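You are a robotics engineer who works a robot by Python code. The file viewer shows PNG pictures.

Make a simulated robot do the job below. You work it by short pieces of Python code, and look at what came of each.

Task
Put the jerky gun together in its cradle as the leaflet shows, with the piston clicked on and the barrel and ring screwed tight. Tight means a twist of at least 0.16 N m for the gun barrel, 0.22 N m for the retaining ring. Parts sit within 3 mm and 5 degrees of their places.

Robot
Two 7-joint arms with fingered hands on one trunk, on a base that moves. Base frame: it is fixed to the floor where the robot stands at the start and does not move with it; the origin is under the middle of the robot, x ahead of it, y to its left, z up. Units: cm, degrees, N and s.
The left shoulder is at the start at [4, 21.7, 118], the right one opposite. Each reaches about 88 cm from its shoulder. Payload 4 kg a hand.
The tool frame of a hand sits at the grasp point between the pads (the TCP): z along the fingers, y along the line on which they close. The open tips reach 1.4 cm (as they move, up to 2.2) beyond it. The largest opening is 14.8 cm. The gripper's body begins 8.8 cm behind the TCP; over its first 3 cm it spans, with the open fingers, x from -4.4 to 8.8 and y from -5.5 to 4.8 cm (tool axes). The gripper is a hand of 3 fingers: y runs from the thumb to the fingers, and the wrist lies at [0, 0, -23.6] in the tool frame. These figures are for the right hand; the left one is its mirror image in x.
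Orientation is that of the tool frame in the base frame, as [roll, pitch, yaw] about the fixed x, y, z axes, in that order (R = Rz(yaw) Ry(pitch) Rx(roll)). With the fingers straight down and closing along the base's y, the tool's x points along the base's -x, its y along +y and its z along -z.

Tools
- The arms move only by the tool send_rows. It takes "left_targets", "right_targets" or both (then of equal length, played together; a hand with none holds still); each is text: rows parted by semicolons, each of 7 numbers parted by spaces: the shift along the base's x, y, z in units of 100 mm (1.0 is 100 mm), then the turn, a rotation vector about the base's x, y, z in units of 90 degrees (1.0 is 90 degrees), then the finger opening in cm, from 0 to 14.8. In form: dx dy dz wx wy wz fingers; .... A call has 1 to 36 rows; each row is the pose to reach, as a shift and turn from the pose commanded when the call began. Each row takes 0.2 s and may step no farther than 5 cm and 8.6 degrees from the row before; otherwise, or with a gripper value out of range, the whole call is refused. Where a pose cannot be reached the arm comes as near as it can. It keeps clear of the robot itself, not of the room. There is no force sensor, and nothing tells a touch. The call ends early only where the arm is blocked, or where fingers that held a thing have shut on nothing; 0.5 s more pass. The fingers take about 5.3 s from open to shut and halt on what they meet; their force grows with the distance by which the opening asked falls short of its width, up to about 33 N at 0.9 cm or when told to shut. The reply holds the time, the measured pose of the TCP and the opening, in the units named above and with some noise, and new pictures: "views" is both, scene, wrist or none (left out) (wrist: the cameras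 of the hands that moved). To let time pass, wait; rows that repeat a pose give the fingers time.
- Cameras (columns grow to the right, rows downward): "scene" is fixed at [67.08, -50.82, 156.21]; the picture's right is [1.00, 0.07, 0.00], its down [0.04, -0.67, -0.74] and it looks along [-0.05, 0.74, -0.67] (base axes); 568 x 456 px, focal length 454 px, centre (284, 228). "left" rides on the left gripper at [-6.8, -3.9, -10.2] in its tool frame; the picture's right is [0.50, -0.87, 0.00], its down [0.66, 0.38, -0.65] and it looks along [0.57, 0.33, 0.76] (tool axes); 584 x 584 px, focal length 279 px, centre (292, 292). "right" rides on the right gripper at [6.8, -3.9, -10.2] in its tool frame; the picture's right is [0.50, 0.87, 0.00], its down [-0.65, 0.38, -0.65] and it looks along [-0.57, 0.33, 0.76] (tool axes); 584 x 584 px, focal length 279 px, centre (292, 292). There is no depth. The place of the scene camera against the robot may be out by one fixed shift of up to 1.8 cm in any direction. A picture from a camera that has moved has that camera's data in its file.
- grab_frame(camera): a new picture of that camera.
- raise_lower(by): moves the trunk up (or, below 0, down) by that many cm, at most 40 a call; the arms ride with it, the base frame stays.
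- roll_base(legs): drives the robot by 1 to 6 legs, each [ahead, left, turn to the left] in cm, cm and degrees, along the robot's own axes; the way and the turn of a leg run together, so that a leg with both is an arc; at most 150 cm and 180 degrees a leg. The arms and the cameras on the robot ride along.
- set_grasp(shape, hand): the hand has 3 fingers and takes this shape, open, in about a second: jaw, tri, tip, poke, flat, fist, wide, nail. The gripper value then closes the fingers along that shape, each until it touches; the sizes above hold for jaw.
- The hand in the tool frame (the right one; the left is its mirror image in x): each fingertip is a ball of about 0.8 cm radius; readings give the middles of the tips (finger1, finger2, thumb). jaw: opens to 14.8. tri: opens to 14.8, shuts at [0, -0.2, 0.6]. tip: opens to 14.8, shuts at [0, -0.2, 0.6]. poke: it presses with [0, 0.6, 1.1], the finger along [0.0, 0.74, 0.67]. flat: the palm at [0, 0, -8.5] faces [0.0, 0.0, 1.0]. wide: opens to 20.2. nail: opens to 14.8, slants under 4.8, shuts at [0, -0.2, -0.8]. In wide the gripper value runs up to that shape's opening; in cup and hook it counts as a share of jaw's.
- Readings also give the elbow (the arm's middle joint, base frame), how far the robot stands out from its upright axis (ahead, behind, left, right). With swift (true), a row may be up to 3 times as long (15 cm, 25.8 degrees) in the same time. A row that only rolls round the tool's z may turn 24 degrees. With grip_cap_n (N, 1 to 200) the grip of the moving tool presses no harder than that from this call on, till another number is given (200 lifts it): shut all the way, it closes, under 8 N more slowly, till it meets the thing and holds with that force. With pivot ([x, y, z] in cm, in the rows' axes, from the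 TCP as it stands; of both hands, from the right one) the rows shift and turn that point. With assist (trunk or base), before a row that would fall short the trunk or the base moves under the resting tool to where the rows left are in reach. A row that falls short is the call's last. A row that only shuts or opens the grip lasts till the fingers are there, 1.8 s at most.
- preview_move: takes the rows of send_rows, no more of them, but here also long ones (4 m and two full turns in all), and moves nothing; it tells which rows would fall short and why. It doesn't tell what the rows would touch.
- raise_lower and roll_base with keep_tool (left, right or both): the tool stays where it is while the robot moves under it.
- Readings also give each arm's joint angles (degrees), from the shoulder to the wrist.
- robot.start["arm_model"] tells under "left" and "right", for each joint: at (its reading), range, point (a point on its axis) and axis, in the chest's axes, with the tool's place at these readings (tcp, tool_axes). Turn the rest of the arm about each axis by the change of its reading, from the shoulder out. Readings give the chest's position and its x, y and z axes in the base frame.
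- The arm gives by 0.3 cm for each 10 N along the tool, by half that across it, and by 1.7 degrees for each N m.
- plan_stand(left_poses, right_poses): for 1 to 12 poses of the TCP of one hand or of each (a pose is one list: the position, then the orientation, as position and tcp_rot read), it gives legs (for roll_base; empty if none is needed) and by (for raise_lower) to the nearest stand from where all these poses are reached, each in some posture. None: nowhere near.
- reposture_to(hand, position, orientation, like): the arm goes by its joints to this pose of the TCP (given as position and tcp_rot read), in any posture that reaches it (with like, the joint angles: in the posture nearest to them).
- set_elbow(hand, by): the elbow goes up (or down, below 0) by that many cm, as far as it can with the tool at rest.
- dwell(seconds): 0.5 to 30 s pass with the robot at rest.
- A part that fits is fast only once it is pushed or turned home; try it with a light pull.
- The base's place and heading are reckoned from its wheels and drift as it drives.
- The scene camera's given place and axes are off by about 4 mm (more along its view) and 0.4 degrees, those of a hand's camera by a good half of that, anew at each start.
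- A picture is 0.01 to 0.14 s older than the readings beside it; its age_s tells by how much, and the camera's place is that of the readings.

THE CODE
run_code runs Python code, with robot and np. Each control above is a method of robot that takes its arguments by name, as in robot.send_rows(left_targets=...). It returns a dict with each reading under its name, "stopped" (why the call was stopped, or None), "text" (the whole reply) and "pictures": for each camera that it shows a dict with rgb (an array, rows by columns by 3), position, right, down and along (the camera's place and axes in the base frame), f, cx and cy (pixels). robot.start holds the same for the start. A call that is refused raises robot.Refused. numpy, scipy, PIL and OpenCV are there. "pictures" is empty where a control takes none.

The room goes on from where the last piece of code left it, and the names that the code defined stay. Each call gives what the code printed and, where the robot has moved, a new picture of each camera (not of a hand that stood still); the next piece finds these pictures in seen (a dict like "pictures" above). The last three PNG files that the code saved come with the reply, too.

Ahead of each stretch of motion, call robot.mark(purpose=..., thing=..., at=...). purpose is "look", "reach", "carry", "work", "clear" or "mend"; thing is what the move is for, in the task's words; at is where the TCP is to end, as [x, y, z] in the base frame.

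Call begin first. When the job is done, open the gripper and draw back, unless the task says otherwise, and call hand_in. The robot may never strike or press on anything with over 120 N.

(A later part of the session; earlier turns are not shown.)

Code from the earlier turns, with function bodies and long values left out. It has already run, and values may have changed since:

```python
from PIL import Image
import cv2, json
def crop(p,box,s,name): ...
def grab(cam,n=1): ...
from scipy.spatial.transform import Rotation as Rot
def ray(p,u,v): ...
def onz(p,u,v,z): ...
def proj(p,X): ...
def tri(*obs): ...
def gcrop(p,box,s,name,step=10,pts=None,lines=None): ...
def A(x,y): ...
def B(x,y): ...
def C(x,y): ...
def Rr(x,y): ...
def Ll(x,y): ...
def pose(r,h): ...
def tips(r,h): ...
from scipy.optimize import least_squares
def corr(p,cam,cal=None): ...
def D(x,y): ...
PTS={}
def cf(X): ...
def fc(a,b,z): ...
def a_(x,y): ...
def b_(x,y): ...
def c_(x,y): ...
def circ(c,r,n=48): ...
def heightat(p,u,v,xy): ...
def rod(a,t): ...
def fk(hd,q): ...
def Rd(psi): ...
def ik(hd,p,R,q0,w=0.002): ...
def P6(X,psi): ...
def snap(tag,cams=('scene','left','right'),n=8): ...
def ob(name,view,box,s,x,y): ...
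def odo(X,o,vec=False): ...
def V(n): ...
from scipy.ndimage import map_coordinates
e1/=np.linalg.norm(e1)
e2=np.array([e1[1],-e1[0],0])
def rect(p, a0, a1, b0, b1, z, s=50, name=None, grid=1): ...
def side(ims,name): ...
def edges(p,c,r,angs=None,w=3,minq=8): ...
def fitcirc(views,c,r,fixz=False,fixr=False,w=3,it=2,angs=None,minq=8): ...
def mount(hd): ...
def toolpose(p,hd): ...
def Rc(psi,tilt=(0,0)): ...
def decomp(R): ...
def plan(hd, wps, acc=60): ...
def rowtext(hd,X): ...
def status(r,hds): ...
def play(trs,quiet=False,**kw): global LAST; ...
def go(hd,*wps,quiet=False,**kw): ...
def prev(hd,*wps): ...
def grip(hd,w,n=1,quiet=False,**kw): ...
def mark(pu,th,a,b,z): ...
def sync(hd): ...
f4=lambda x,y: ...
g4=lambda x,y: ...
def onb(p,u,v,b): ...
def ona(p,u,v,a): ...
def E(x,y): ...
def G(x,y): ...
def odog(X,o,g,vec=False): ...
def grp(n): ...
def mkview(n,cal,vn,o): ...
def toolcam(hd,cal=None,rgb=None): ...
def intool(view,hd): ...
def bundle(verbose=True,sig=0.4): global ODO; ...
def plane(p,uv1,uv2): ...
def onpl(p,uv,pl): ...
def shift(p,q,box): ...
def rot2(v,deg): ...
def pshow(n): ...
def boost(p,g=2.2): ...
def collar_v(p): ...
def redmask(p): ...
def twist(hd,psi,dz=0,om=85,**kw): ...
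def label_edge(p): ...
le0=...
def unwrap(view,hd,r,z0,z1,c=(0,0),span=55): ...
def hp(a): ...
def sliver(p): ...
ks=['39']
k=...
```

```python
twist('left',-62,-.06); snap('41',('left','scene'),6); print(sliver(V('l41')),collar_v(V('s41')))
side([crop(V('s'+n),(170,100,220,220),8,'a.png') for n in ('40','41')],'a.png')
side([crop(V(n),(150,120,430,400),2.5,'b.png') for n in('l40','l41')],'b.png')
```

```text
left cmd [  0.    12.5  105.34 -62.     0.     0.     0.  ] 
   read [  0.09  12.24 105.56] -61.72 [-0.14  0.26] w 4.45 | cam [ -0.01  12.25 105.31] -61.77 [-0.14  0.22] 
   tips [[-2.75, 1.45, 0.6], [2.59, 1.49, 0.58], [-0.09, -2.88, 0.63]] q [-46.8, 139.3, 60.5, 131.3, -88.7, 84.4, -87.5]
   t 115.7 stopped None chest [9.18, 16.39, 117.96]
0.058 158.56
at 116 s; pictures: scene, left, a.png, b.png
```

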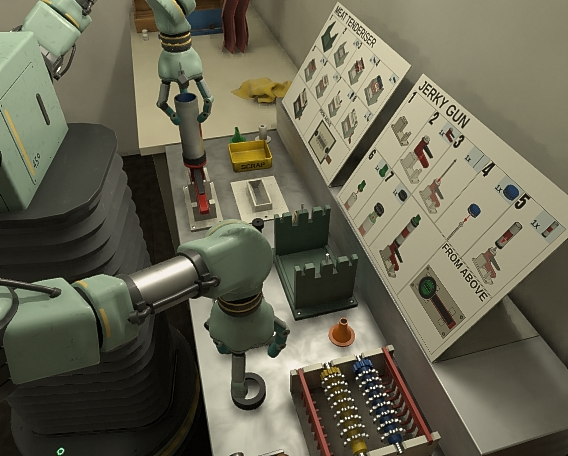

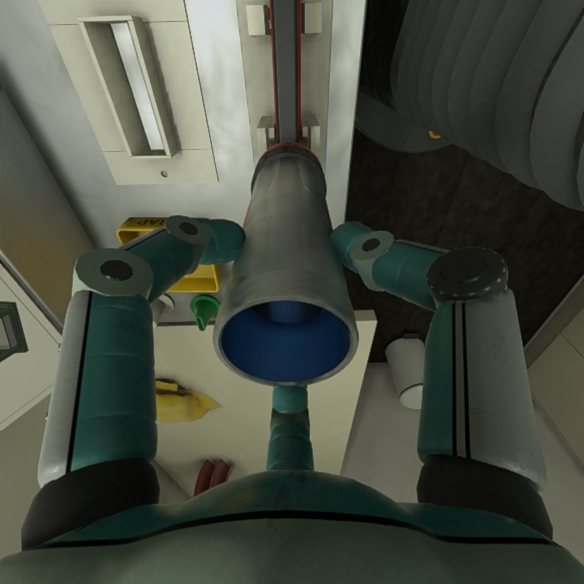

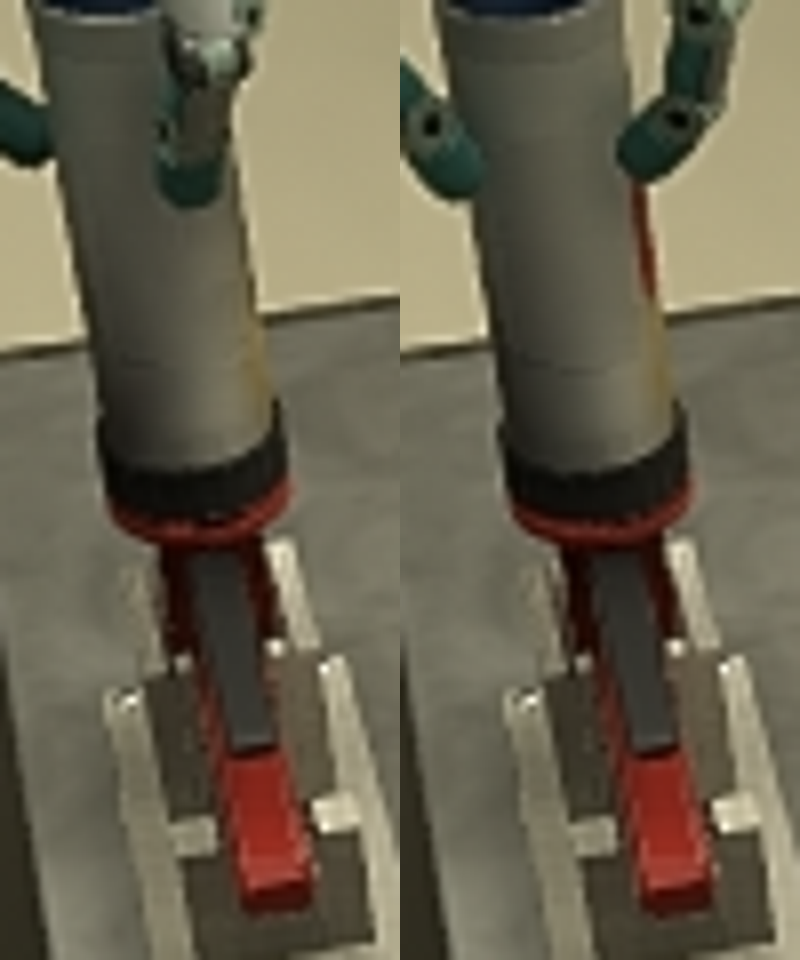

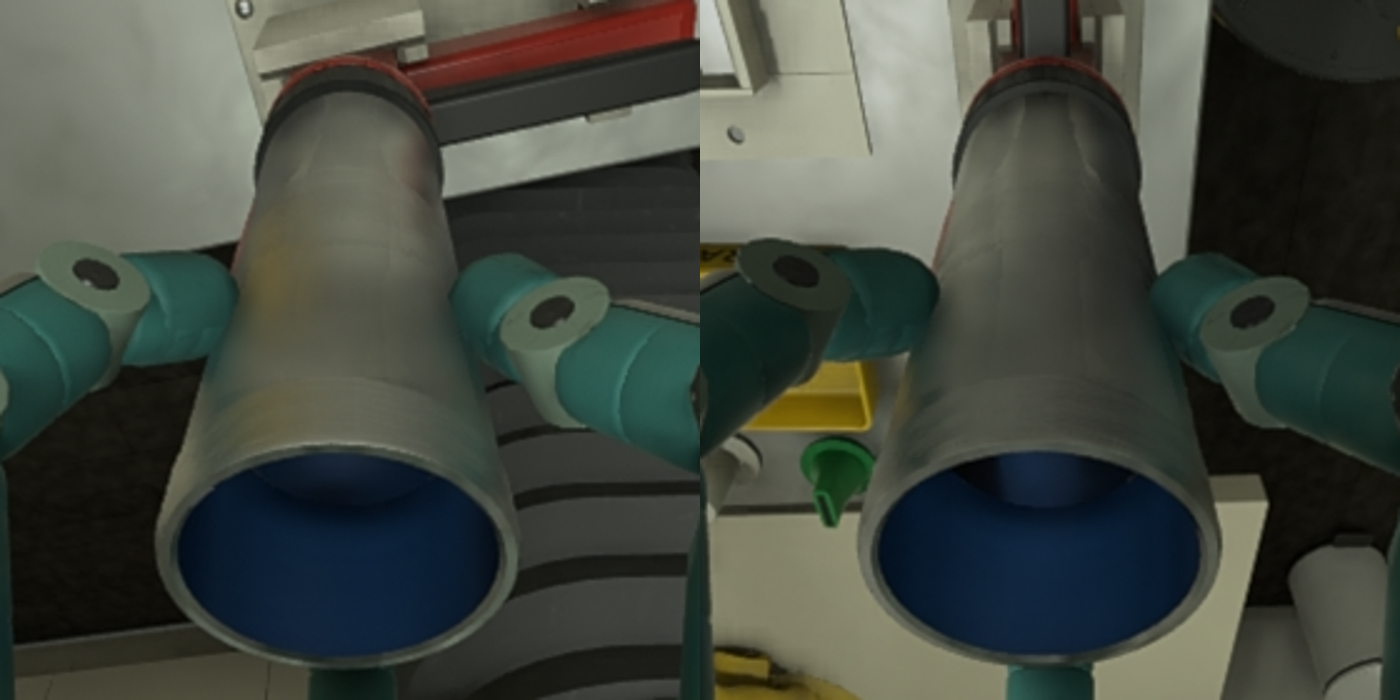

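```python
def label_angles(p,z=102.0):
    t=np.arange(185,350,1.); m=redmask(p); out=[]
    vals=np.mean([map_coordinates(m,(proj(p,np.array([fc(2.5*np.cos(np.radians(a)),12.1+2.5*np.sin(np.radians(a)),zz) for a in t]))-.5).T[::-1],order=1) for zz in np.arange(z-1.5,z+1.5,.25)],0)
    s=vals>.17; return [(t[i]+.5,'on' if s[i+1] else 'off') for i in range(len(t)-1) if s[i]!=s[i+1]]
twist('left',-137,-.06); snap('42',('left','scene'),6); print(sliver(V('l42')),collar_v(V('s42')))
for n in('28','31','37','39','41','42'): print(n,label_angles(V('s'+n)))
side([crop(V('s'+n),(170,100,220,220),8,'a.png') for n in ('41','42')],'a.png')
side([crop(V(n),(150,120,430,400),2.5,'b.png') for n in('l41','l42')],'b.png')
```

```text
left cmd [   0.     12.5   105.28 -137.      0.      0.      0.  ] 
   read [ -0.02  12.24 105.46] -136.92 [ 0.14 -0.  ] w 4.45 | cam [ -0.18  12.5  105.42] -136.93 [0.06 0.14] 
   tips [[-2.75, 1.45, 0.6], [2.59, 1.49, 0.58], [-0.09, -2.88, 0.63]] q [-47.3, 139.2, 61.0, 131.5, -89.4, 84.9, -162.3]
   t 117.6 stopped None chest [9.17, 16.44, 118.0]
0.034 158.8
28 [(np.float64(194.5), 'on'), (np.float64(269.5), 'off')]
31 [(np.float64(200.5), 'on'), (np.float64(312.5), 'off')]
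37 [(np.float64(202.5), 'on'), (np.float64(343.5), 'off')]
39 [(np.float64(254.5), 'off')]
41 [(np.float64(325.5), 'on')]
42 [(np.float64(244.5), 'on')]
at 118 s; pictures: scene, left, a.png, b.png
```

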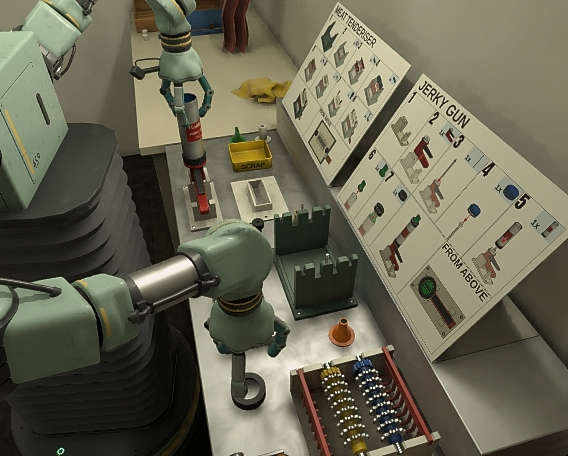

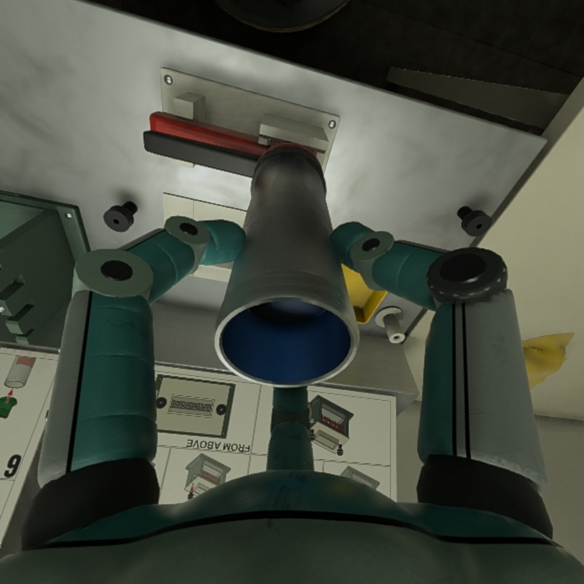

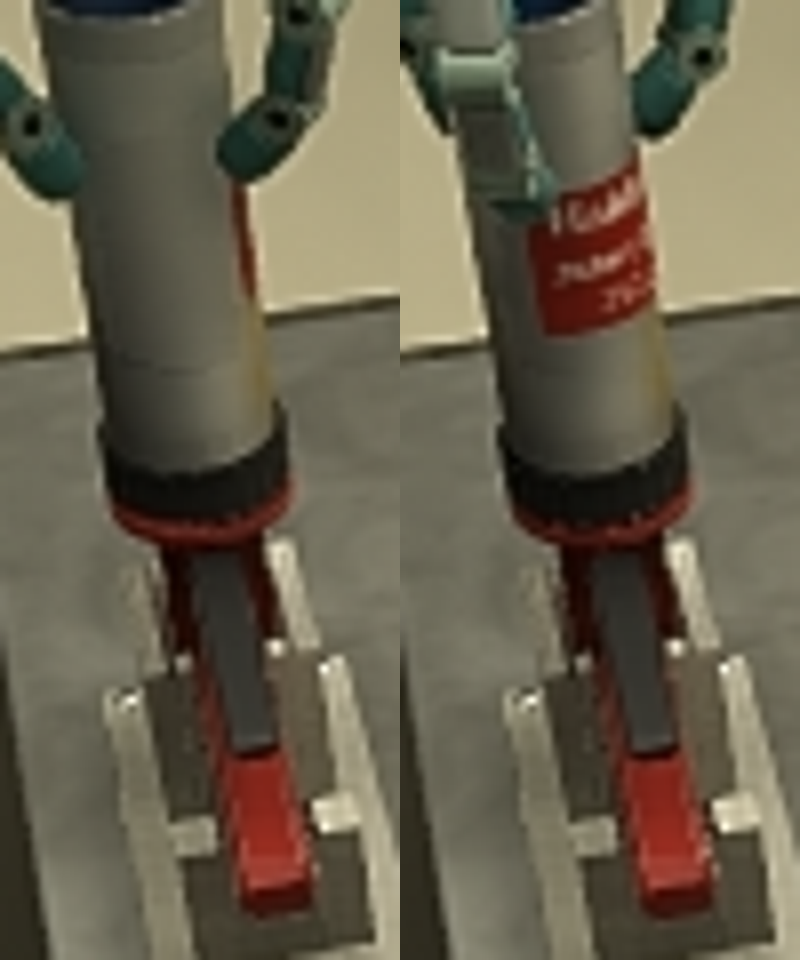

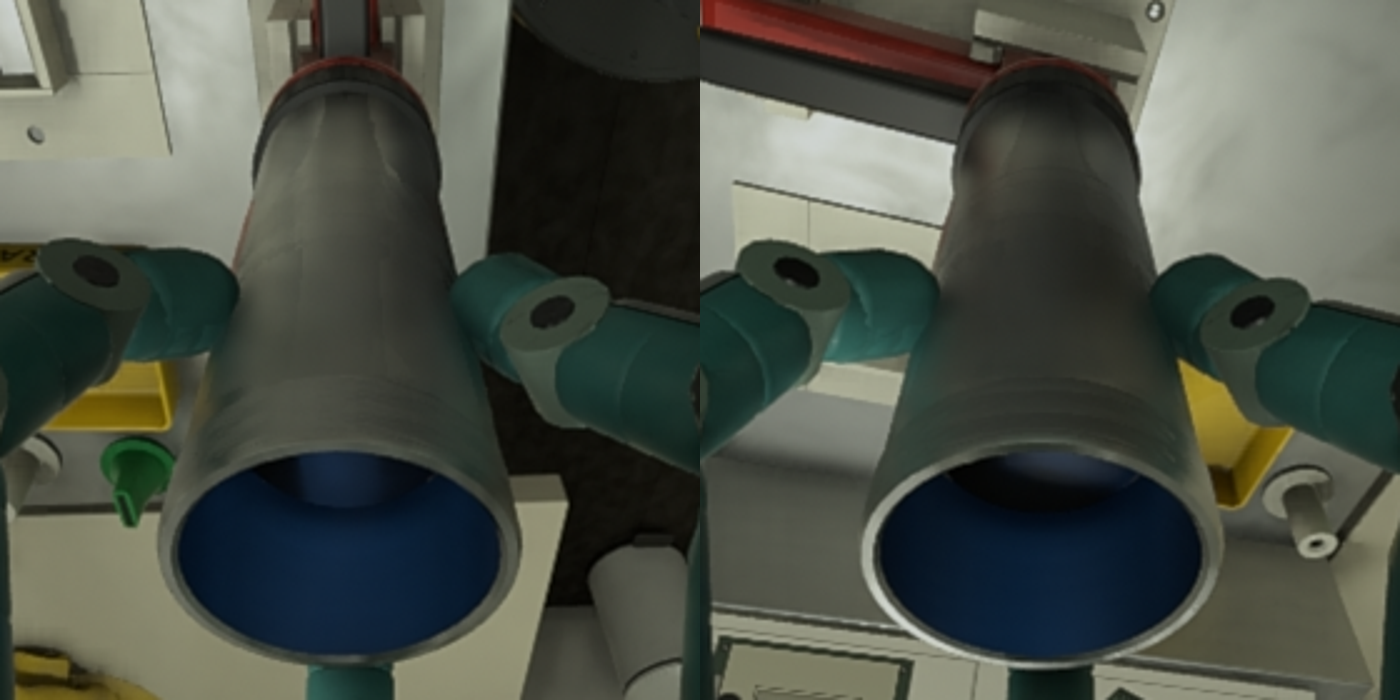

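```python
def hand_label(view):
    u=unwrap(view,'left',2.48,2.2,4.2,c=(0,0.1),span=66).astype(float); m=((u[...,0]-u[...,1])/(u[...,0]+u[...,1]+10)).mean(0); s=m>.13
    return [(-66+.5*i,'on' if s[i+1] else 'off') for i in range(len(s)-1) if s[i]!=s[i+1]]
grip('left',6.2,quiet=True)
go('left',dict(psi=102,om=115),quiet=True)
grip('left',0,grip_cap_n=13)
snap('43',('left','scene'),6); print(hand_label('l43'),label_angles(V('s43')))
twist('left',2,-.15)
snap('44',('left','scene'),6); print(hand_label('l44'),label_angles(V('s44')),collar_v(V('s44')))
side([crop(V('s'+n),(170,100,220,220),8,'a.png') for n in ('43','44')],'a.png')
side([crop(V(n),(150,120,430,400),2.5,'b.png') for n in('l43','l44')],'b.png')
```

```text
left cmd [  0.    12.5  105.28 102.     0.     0.     0.  ] 
   read [  0.04  12.15 105.42] 102.18 [0.06 0.22] w 4.46 | cam [ -0.08  12.49 105.33] 102.12 [0.02 0.08] 
   tips [[-2.74, 1.57, 0.61], [2.69, 1.51, 0.51], [0.0, -2.76, 0.63]] q [-46.9, 139.4, 60.4, 131.4, -89.0, 84.4, 76.6]
   t 123.3 stopped None chest [9.24, 16.44, 117.91]
[] [(np.float64(241.5), 'on'), (np.float64(338.5), 'off')]
left cmd [  0.    12.5  105.13   2.     0.     0.     0.  ] 
   read [ -0.19  12.21 105.51] 2.28 [ 0.2  -0.09] w 4.49 | cam [ -0.15  12.3  105.29] 2.29 [ 0.19 -0.05] 
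   tips [[-2.6, 1.66, 0.48], [2.87, 1.5, 0.56], [0.02, -2.88, 0.62]] q [-47.3, 139.4, 60.9, 131.7, -89.6, 84.7, -22.7]
   t 125.3 stopped None chest [9.25, 16.4, 117.95]
[(51.0, 'on')] [(np.float64(283.5), 'off')] 158.89
at 125 s; pictures: scene, left, a.png, b.png
```

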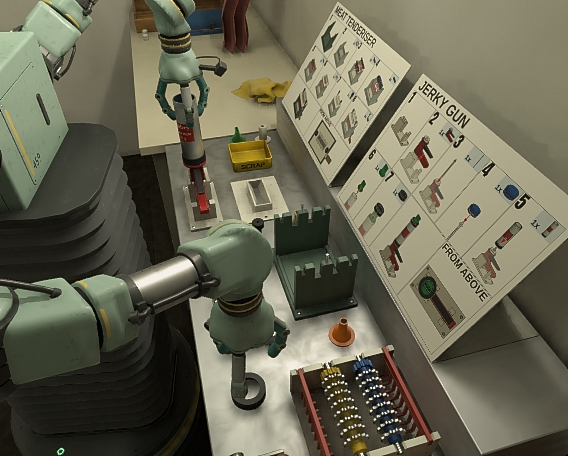

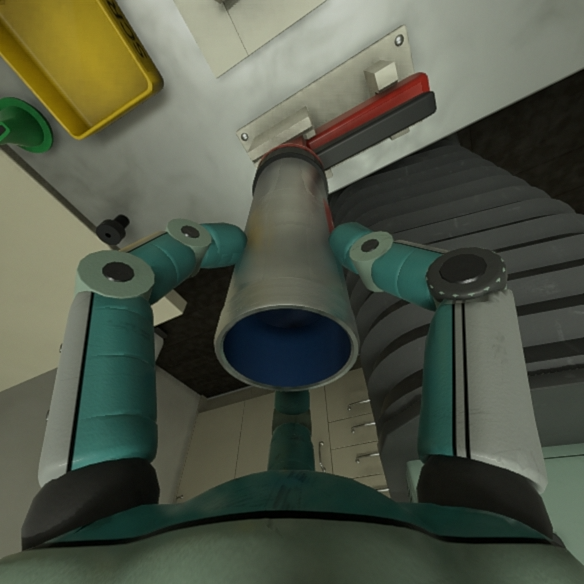

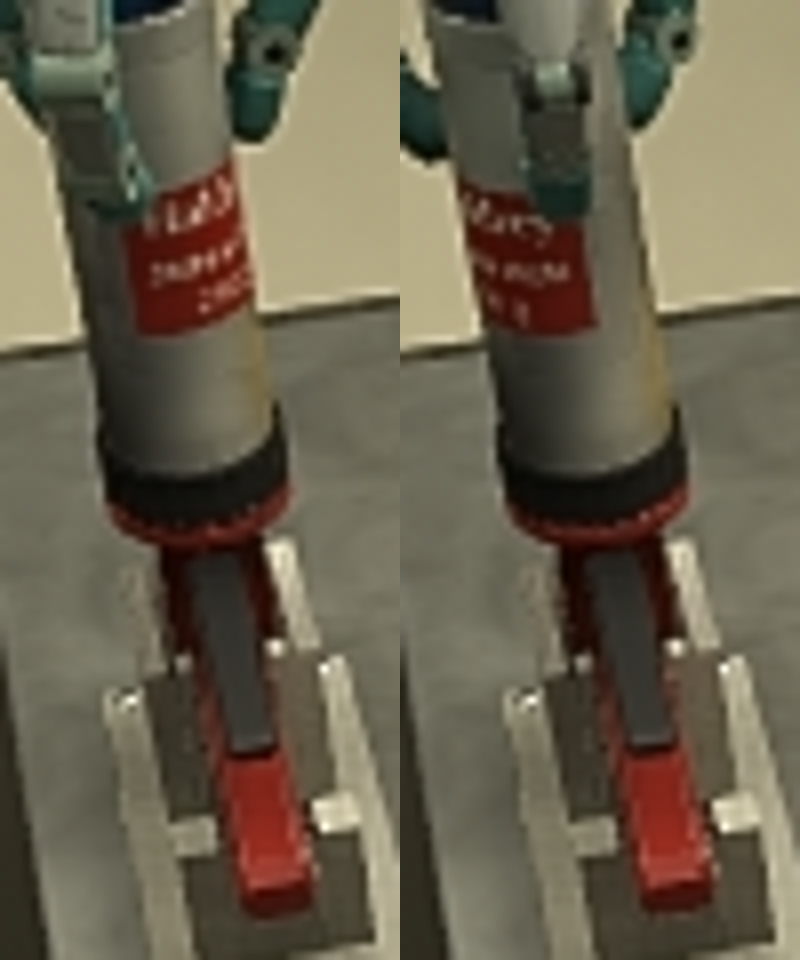

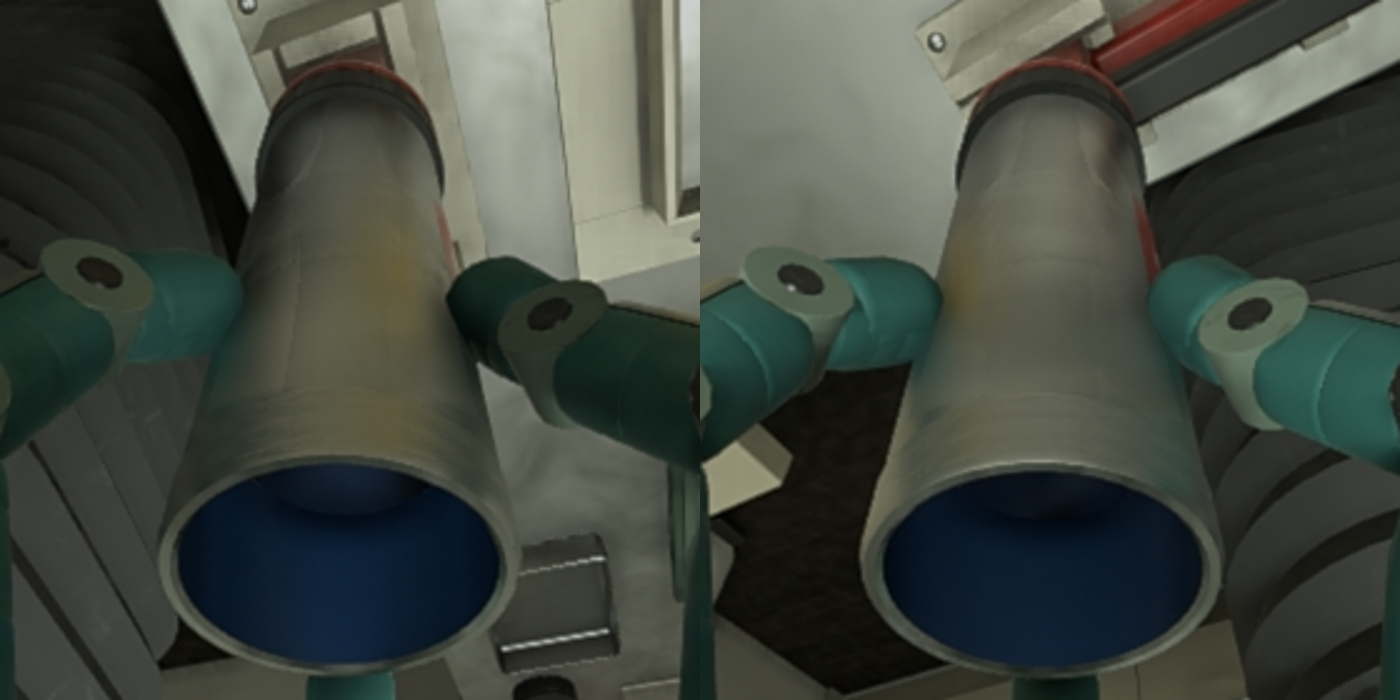

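```python
twist('left',-28,0,om=30)
snap('45',('left','scene'),6); print(hand_label('l45'),label_angles(V('s45')),collar_v(V('s45')))
side([crop(V('s'+n),(170,100,220,220),8,'a.png') for n in ('43','44','45')],'a.png')
side([crop(V(n),(150,120,430,400),2.5,'b.png') for n in('l44','l45')],'b.png')
```

```text
left cmd [  0.    12.5  105.13 -28.     0.     0.     0.  ] 
   read [ -0.08  12.21 105.35] -26.92 [0.27 0.09] w 4.52 | cam [ -0.1   12.28 105.24] -26.91 [0.13 0.06] 
   tips [[-2.46, 1.99, 0.55], [2.82, 1.07, 0.46], [-0.01, -2.83, 0.6]] q [-47.2, 139.4, 60.7, 131.6, -89.4, 84.5, -52.0]
   t 126.9 stopped None chest [9.21, 16.42, 117.94]
[(32.0, 'on'), (60.5, 'off')] [(np.float64(198.5), 'on'), (np.float64(270.5), 'off')] 158.77
at 127 s; pictures: scene, left, a.png, b.png
```

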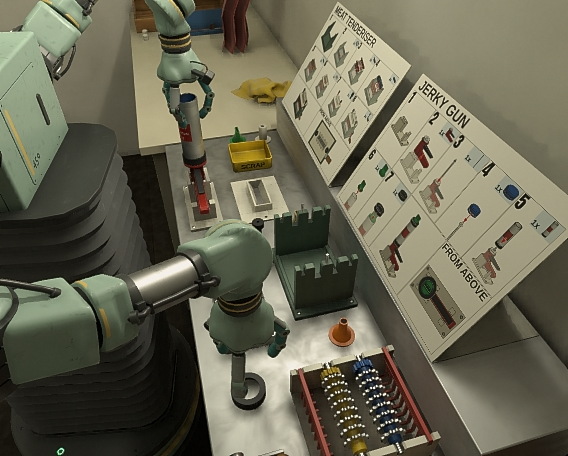

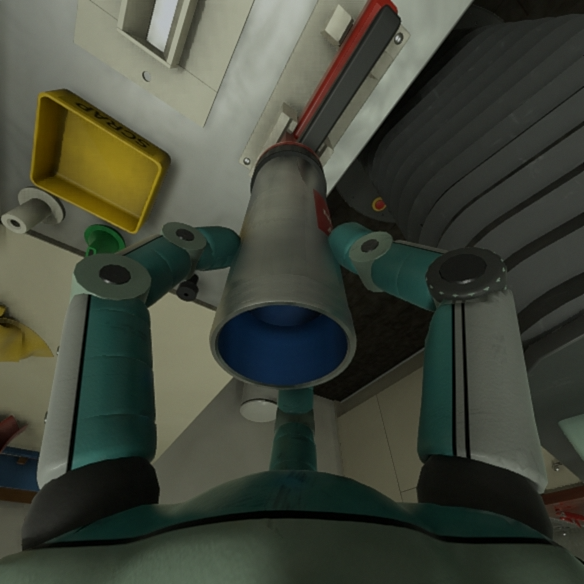

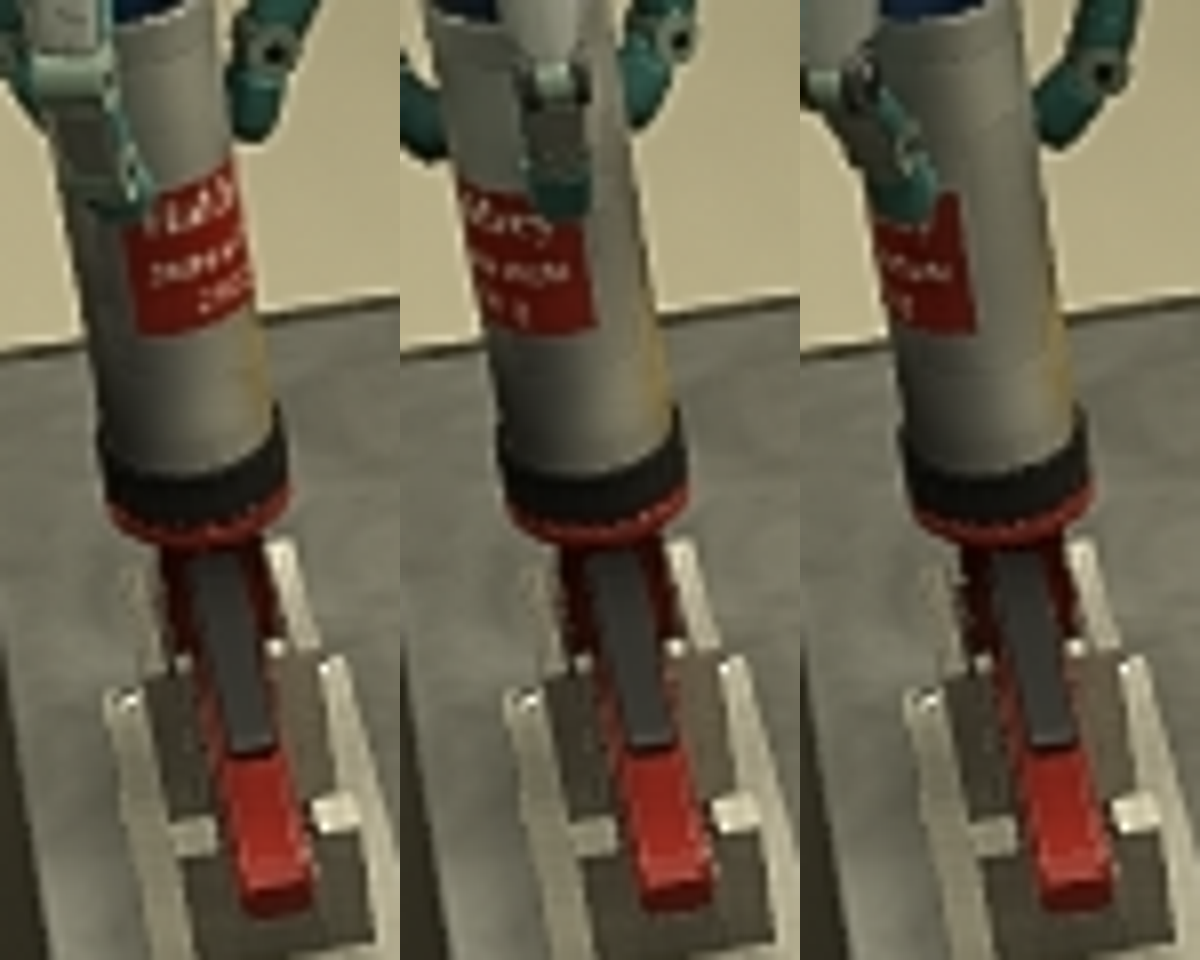

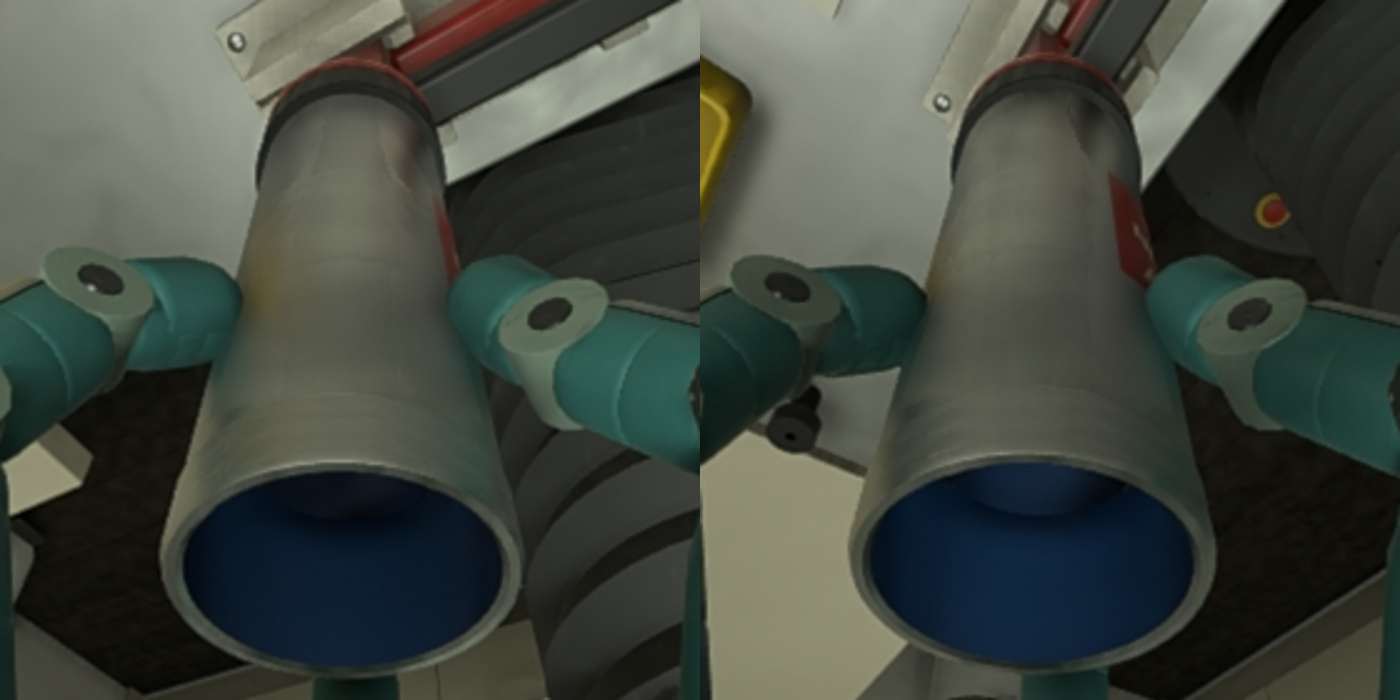

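```python
mark('clear','gun barrel',0,12.4,113)
grip('left',6.6)
snap('46',('left','scene'),6); print(hand_label('l46'),label_angles(V('s46')))
W=[dict(z=113.5,psi=-35,v=12,r=1.2),dict(a=9,b=26,z=110,psi=-48,w=6,v=20,r=7),dict(a=14.45,b=35.55,z=97,psi=-60,w=5.2,v=20,r=3),dict(z=91,w=5,v=12)]
X=plan('left',W+[dict(z=84.5)]); t=robot.preview_move(left_targets=rowtext('left',X))['text']; print(t); assert t.startswith('every')
mark('reach','nozzle',14.45,35.4,84.7)
go('left',*W)
snap('47',('left','scene'),8)
nf=fitcirc([V('l47'),V('l8'),V('l23'),V('l0')],fc(14.45,35.4,82.95),2.45,w=3)
gcrop(V('l47'),(220,140,360,290),7,'b.png',lines=[circ(nf[:3],nf[3]),circ(nf[:3],1.7)],pts=[PTS['noz top']])
gcrop(V('s47'),(170,80,225,230),8,'a.png')
```

```text
left cmd [  0.    12.5  105.13 -28.     0.     0.     6.6 ] 
   read [ -0.11  12.29 105.32] -27.82 [0.27 0.08] w 6.56 | cam [ -0.1   12.17 105.18] -27.93 [0.14 0.07] 
   tips [[-3.64, 2.1, 0.66], [3.46, 2.06, 0.58], [-0.02, -4.07, 0.58]] q [-47.2, 139.5, 60.6, 131.5, -89.4, 84.6, -53.1]
   t 128.3 stopped None chest [9.23, 16.43, 117.94]
[(39.0, 'on')] [(np.float64(216.5), 'on'), (np.float64(270.5), 'off')]
every row is in reach
left fingertips at the last pose, as now bent (base frame): [[51.0, 65.0, 84.1], [45.6, 69.5, 84.1], [44.3, 62.6, 84.1]]
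left cmd [ 14.45  35.55  91.   -60.     0.     0.     5.  ] 
   read [14.3  35.28 91.26] -60.02 [-0.22 -0.01] w 5.01 | cam [14.41 35.35 91.02] -59.81 [-0.08 -0.19] 
   tips [[-2.88, 1.59, 0.68], [2.9, 1.7, 0.61], [0.0, -3.33, 0.65]] q [-55.3, 118.9, 34.0, 101.1, -98.4, 74.3, -130.7]
   t 132.6 stopped None chest [9.25, 16.58, 118.08]
circle [46.98 65.84 82.72  2.51] cf [14.44 35.49 82.72] n [43, 57, 50, 45] med 0.3
at 133 s; pictures: scene, left, b.png, a.png
```

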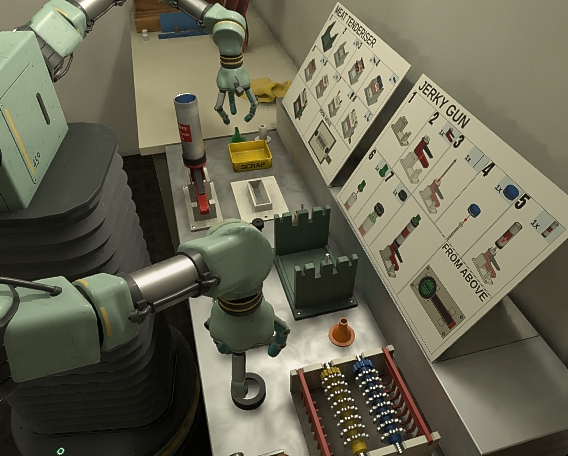

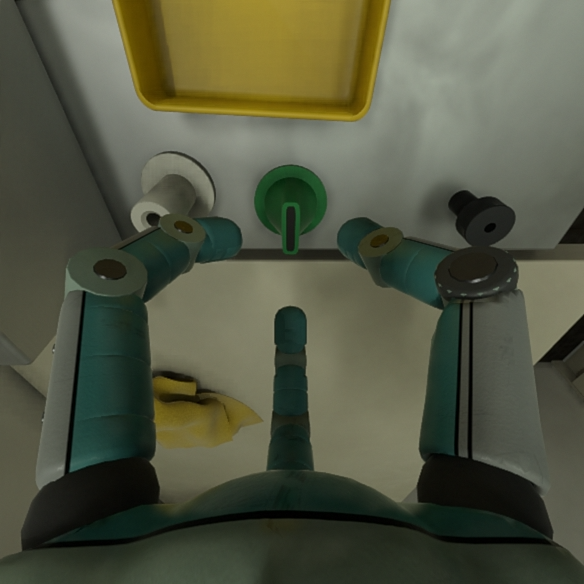

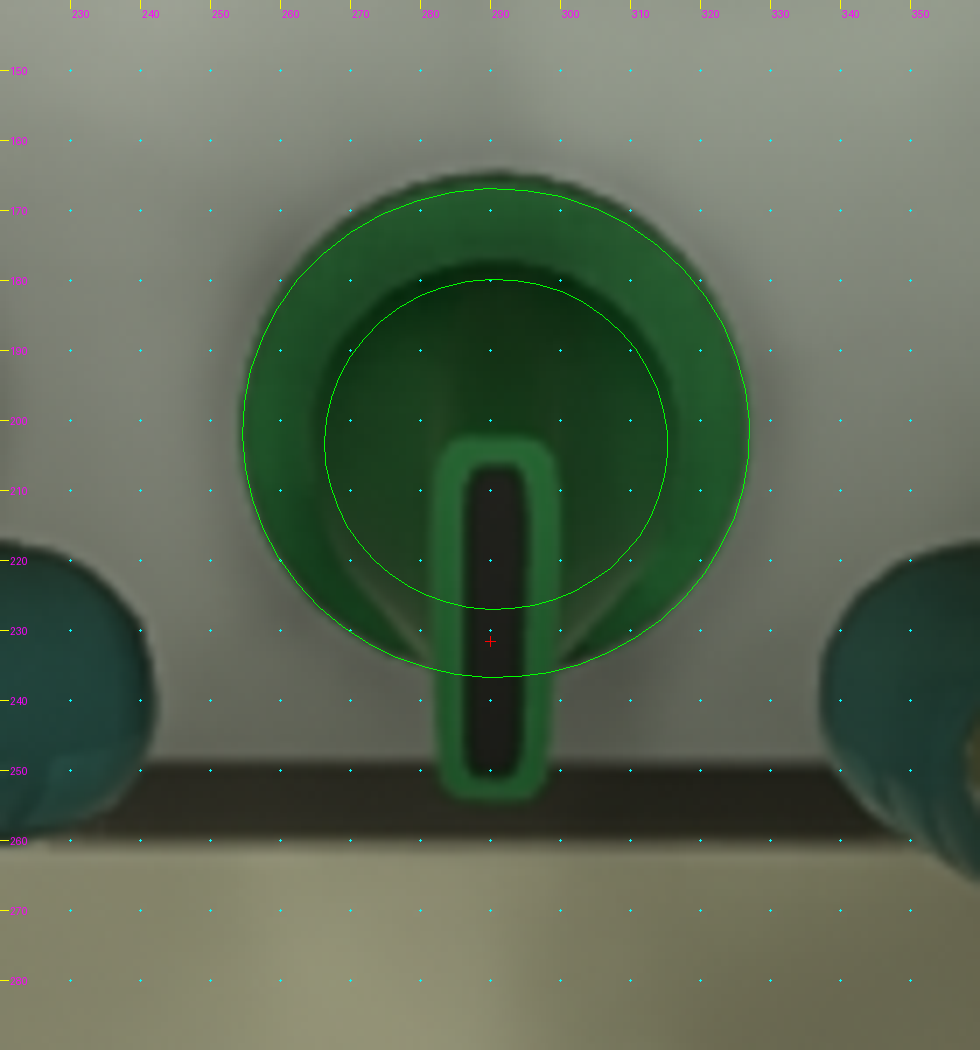

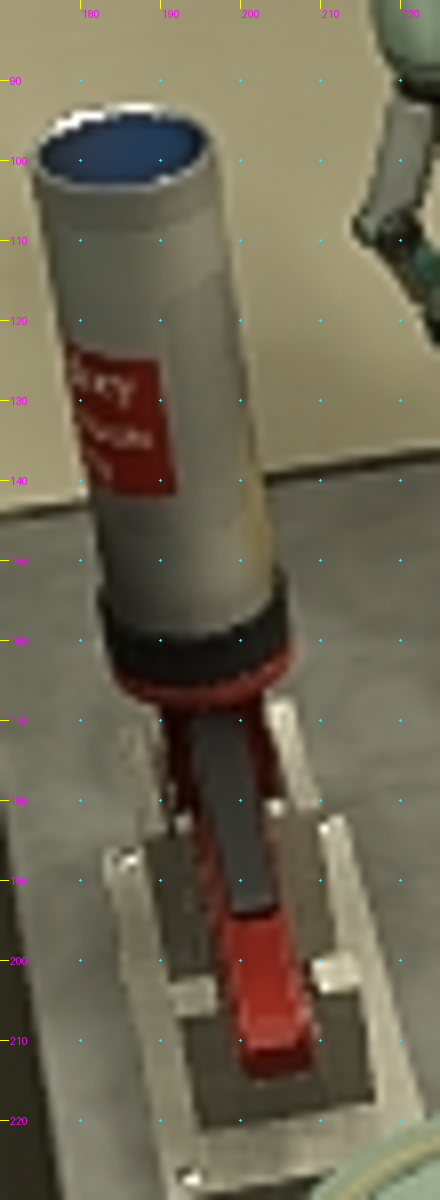

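```python
l=V('l47'); print(cf(onz(l,220+497/7,140+465/7,86.6)),cf(onz(l,220+492/7,140+778/7,86.6)))
go('left',dict(a=14.5,b=35.55,z=84.45,w=4.4,v=7))
snap('48',('left',),6)
grip('left',0,grip_cap_n=9)
snap('49',('left','scene'),6)
side([crop(boost(V(n),1.6),(190,190,390,370),3.5,'b.png') for n in('l48','l49')],'b.png')
```

```text
[14.4 33.9 86.6] [14.44 36.8  86.6 ]
left cmd [ 14.5   35.55  84.45 -60.     0.     0.     4.4 ] 
   read [14.53 35.33 84.68] -60.02 [-0.22 -0.01] w 4.3 | cam [14.39 35.3  84.52] -59.81 [-0.14 -0.02] 
   tips [[-2.57, 1.55, 0.53], [2.68, 1.52, 0.63], [0.06, -3.01, 0.64]] q [-60.8, 124.8, 24.8, 98.7, -91.2, 56.6, -125.3]
   t 134.4 stopped None chest [9.34, 16.54, 117.81]
left cmd [ 14.5   35.55  84.45 -60.     0.     0.     0.  ] 
   read [14.54 35.33 84.73] -60.02 [-0.22 -0.01] w 2.86 | cam [14.48 35.35 84.58] -59.83 [-0.18 -0.08] 
   tips [[-1.94, 1.08, 0.51], [1.77, 0.96, 0.49], [0.04, -2.08, 0.56]] q [-60.7, 124.8, 24.8, 98.7, -91.2, 56.7, -125.4]
   t 135.7 stopped None chest [9.33, 16.53, 117.81]
at 136 s; pictures: scene, left, b.png
```

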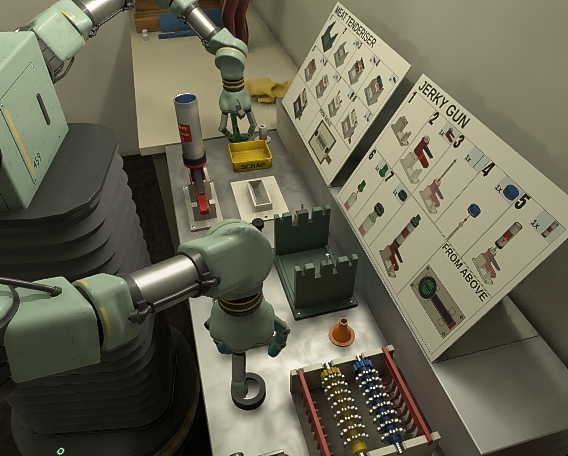

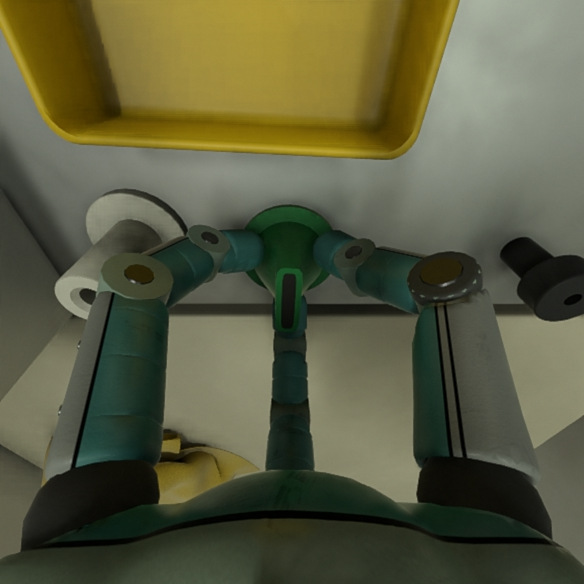

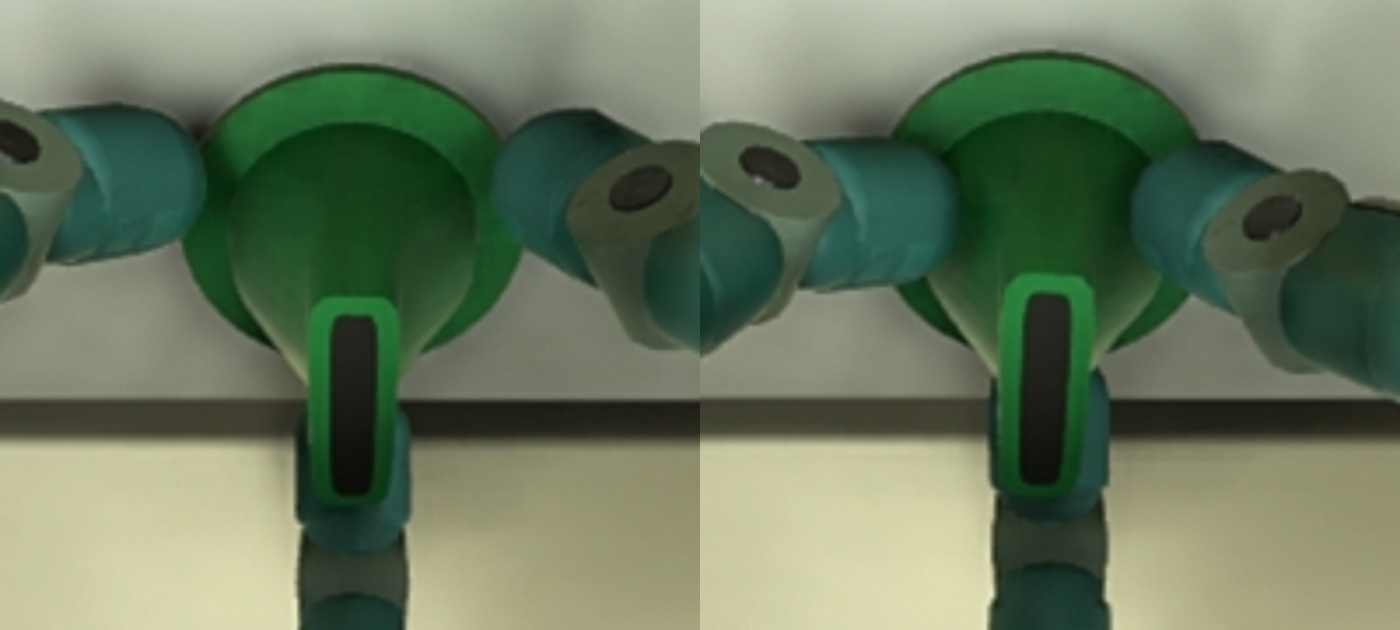

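```python
bt=fitcirc([V('l46')],fc(-.1,12.2,109.4),2.5,fixr=True,w=4); fitcirc([V('s47')],bt[:3],2.5,fixz=True,w=1.5)
mark('carry','nozzle',0,12.5,111.3)
go('left',dict(z=92,v=10,r=2),dict(a=9,b=28,z=115,v=18,r=6),dict(a=0.3,b=15.5,z=115,v=15))
snap('50',('left','scene'),8)
gcrop(boost(V('l50'),1.5),(210,120,370,350),5.4,'b.png',lines=[circ(bt[:3],2.5)])
gcrop(V('s50'),(155,40,215,120),12,'a.png',lines=[circ(bt[:3],2.5)])
```

```text
circle [ 40.96  38.97 109.48   2.5 ] cf [ -0.09  12.1  109.48] n [50] med 0.18
circle [ 41.19  38.7  109.48   2.16] cf [  0.03  11.77 109.48] n [60] med 0.38
left cmd [  0.3  15.5 115.  -60.    0.    0.    0. ] 
   read [  0.3   15.2  115.21] -60.02 [-0.14  0.04] w 1.71 | cam [  0.33  15.15 115.18] -59.78 [-0.06 -0.1 ] 
   tips [[-1.19, 0.7, 0.38], [0.97, 0.53, 0.45], [0.07, -1.33, 0.5]] q [-26.2, 139.8, 49.9, 122.6, -74.1, 91.0, -106.1]
   t 140.0 stopped None chest [9.19, 16.32, 117.86]
at 140 s; pictures: scene, left, b.png, a.png
```

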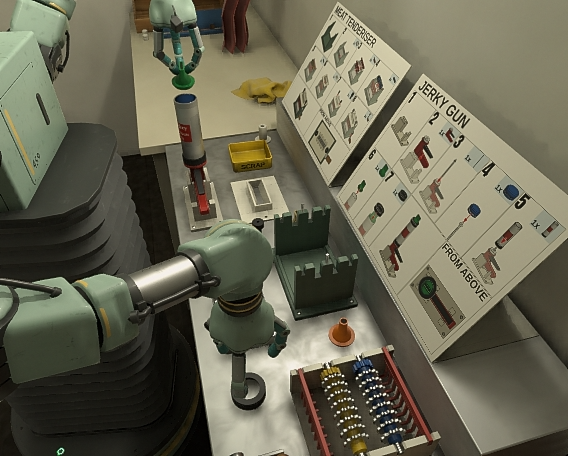

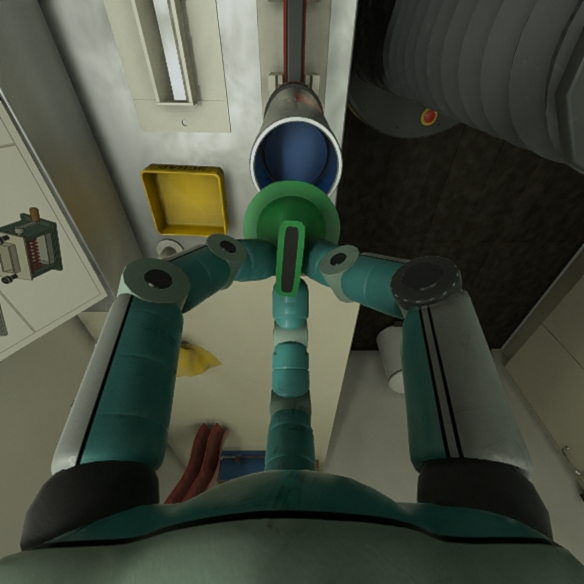

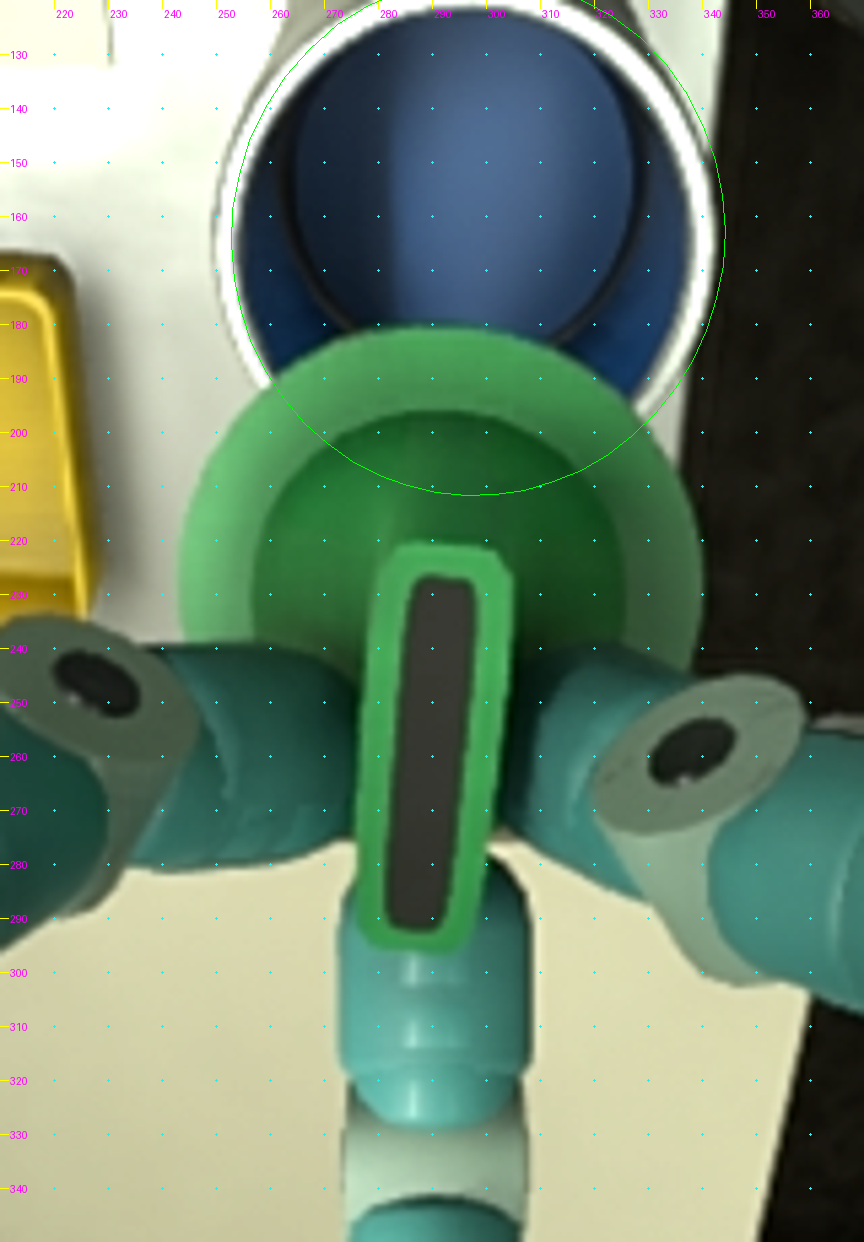

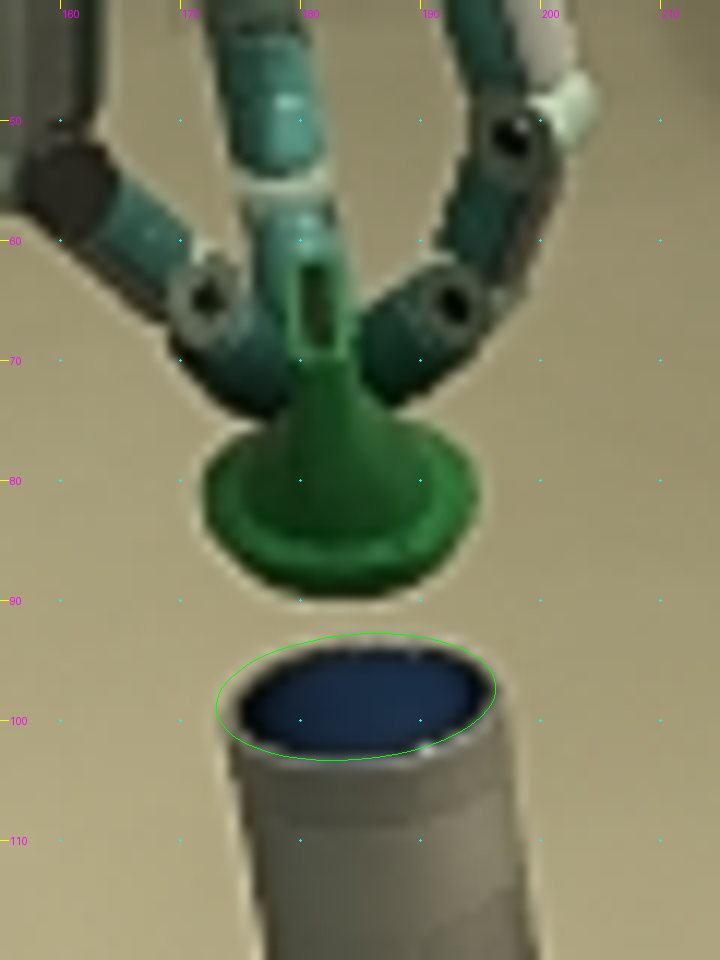

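```python
def nozfit(cons,x0):
    def f(x):
        R=Rot.from_rotvec(np.radians(x[3]*e2+x[4]*e1))*Rot.from_euler('z',x[5],degrees=True); c=fc(*x[:3]); n=R.apply([0,0,1]); res=[]
        for p,kind,val,uv in cons:
            if kind=='p': res+=list(proj(p,c+R.apply(val[0]*e2+val[1]*e1+[0,0,val[2]]))-uv)
            else:
                X=onpl(p,uv,(c,n)); res.append((np.linalg.norm(X-c)-val)*p['f']/np.linalg.norm(c-p['position']))
        return np.array(res)
    s=least_squares(f,x0); print(s.x,np.round(s.fun,1)); return s.x
l,s=V('l50'),V('s50'); fl=lambda x,y:(210+x/5.4,120+y/5.4); fs=lambda x,y:(155+x/12,40+y/12)
l48=V('l48'); f8=lambda x,y:(190+x/3.5,190+y/3.5)
H=3.85
nozfit([(l48,'p',(0,-1.45,H),f8(353,315)),(l48,'p',(0,1.45,H),f8(350,496))]+[(l48,'c',2.5,f8(*q)) for q in[(353,69),(183,240),(523,240),(240,330),(470,330)]]+[(l48,'c',1.8,f8(*q)) for q in[(353,124),(229,230),(476,230)]],[14.4,35.3,82.8,0,0,0])
cons=[(l,'p',(0,-1.45,H),fl(446,576)),(l,'p',(0,1.45,H),fl(412,932))]+[(l,'c',2.5,fl(*q)) for q in[(425,327),(180,590),(703,590),(272,380),(635,408),(186,640),(694,660)]]+[(l,'c',1.8,fl(*q)) for q in[(437,410),(251,600),(627,610)]]
nozfit(cons,[.3,14.5,112.5,10,0,0])
nx=nozfit(cons+[(s,'p',(0,-1.45,H),fs(321,350)),(s,'p',(0,1.45,H),fs(314,262)),(s,'c',2.5,fs(203,495)),(s,'c',2.5,fs(480,490))],[.3,14.5,112.5,10,0,0])
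b50=fitcirc([l],fc(.05,12.2,109.45),2.3,fixz=True,w=1.5,angs=[np.arange(150,390,5)])
n2=robot.grab_frame(camera='left')['pictures']['left']; print(shift(l,n2,(270,215,310,300)))
```

```text
[14.36 35.37 82.87  1.53  0.13 -0.72] [-0.  -0.5 -0.1  0.9  0.8  0.1 -0.1  0.   0.6 -0.6  0.3 -0.1]
[  0.27  14.28 112.55  10.75   1.21  -4.94] [ 0.  -0.3 -0.1  0.6 -0.3 -0.1  0.   0.5  0.2  0.2  0.6 -0.4  0.3 -0.2]
[  0.27  14.3  112.48  10.6    1.2   -4.94] [ 0.  -0.3 -0.   0.2 -0.2  0.1  0.3  0.6  0.4  0.4  0.9 -0.4  0.5  0.  -0.1 -0.8 -0.1 -1.3 -0.4  0. ]
circle [ 41.06  39.08 109.45   2.34] cf [  0.04  12.18 109.45] n [48] med 0.09
(0, 0, 1.0)
at 140 s; pictures: none, as the robot has not moved
```

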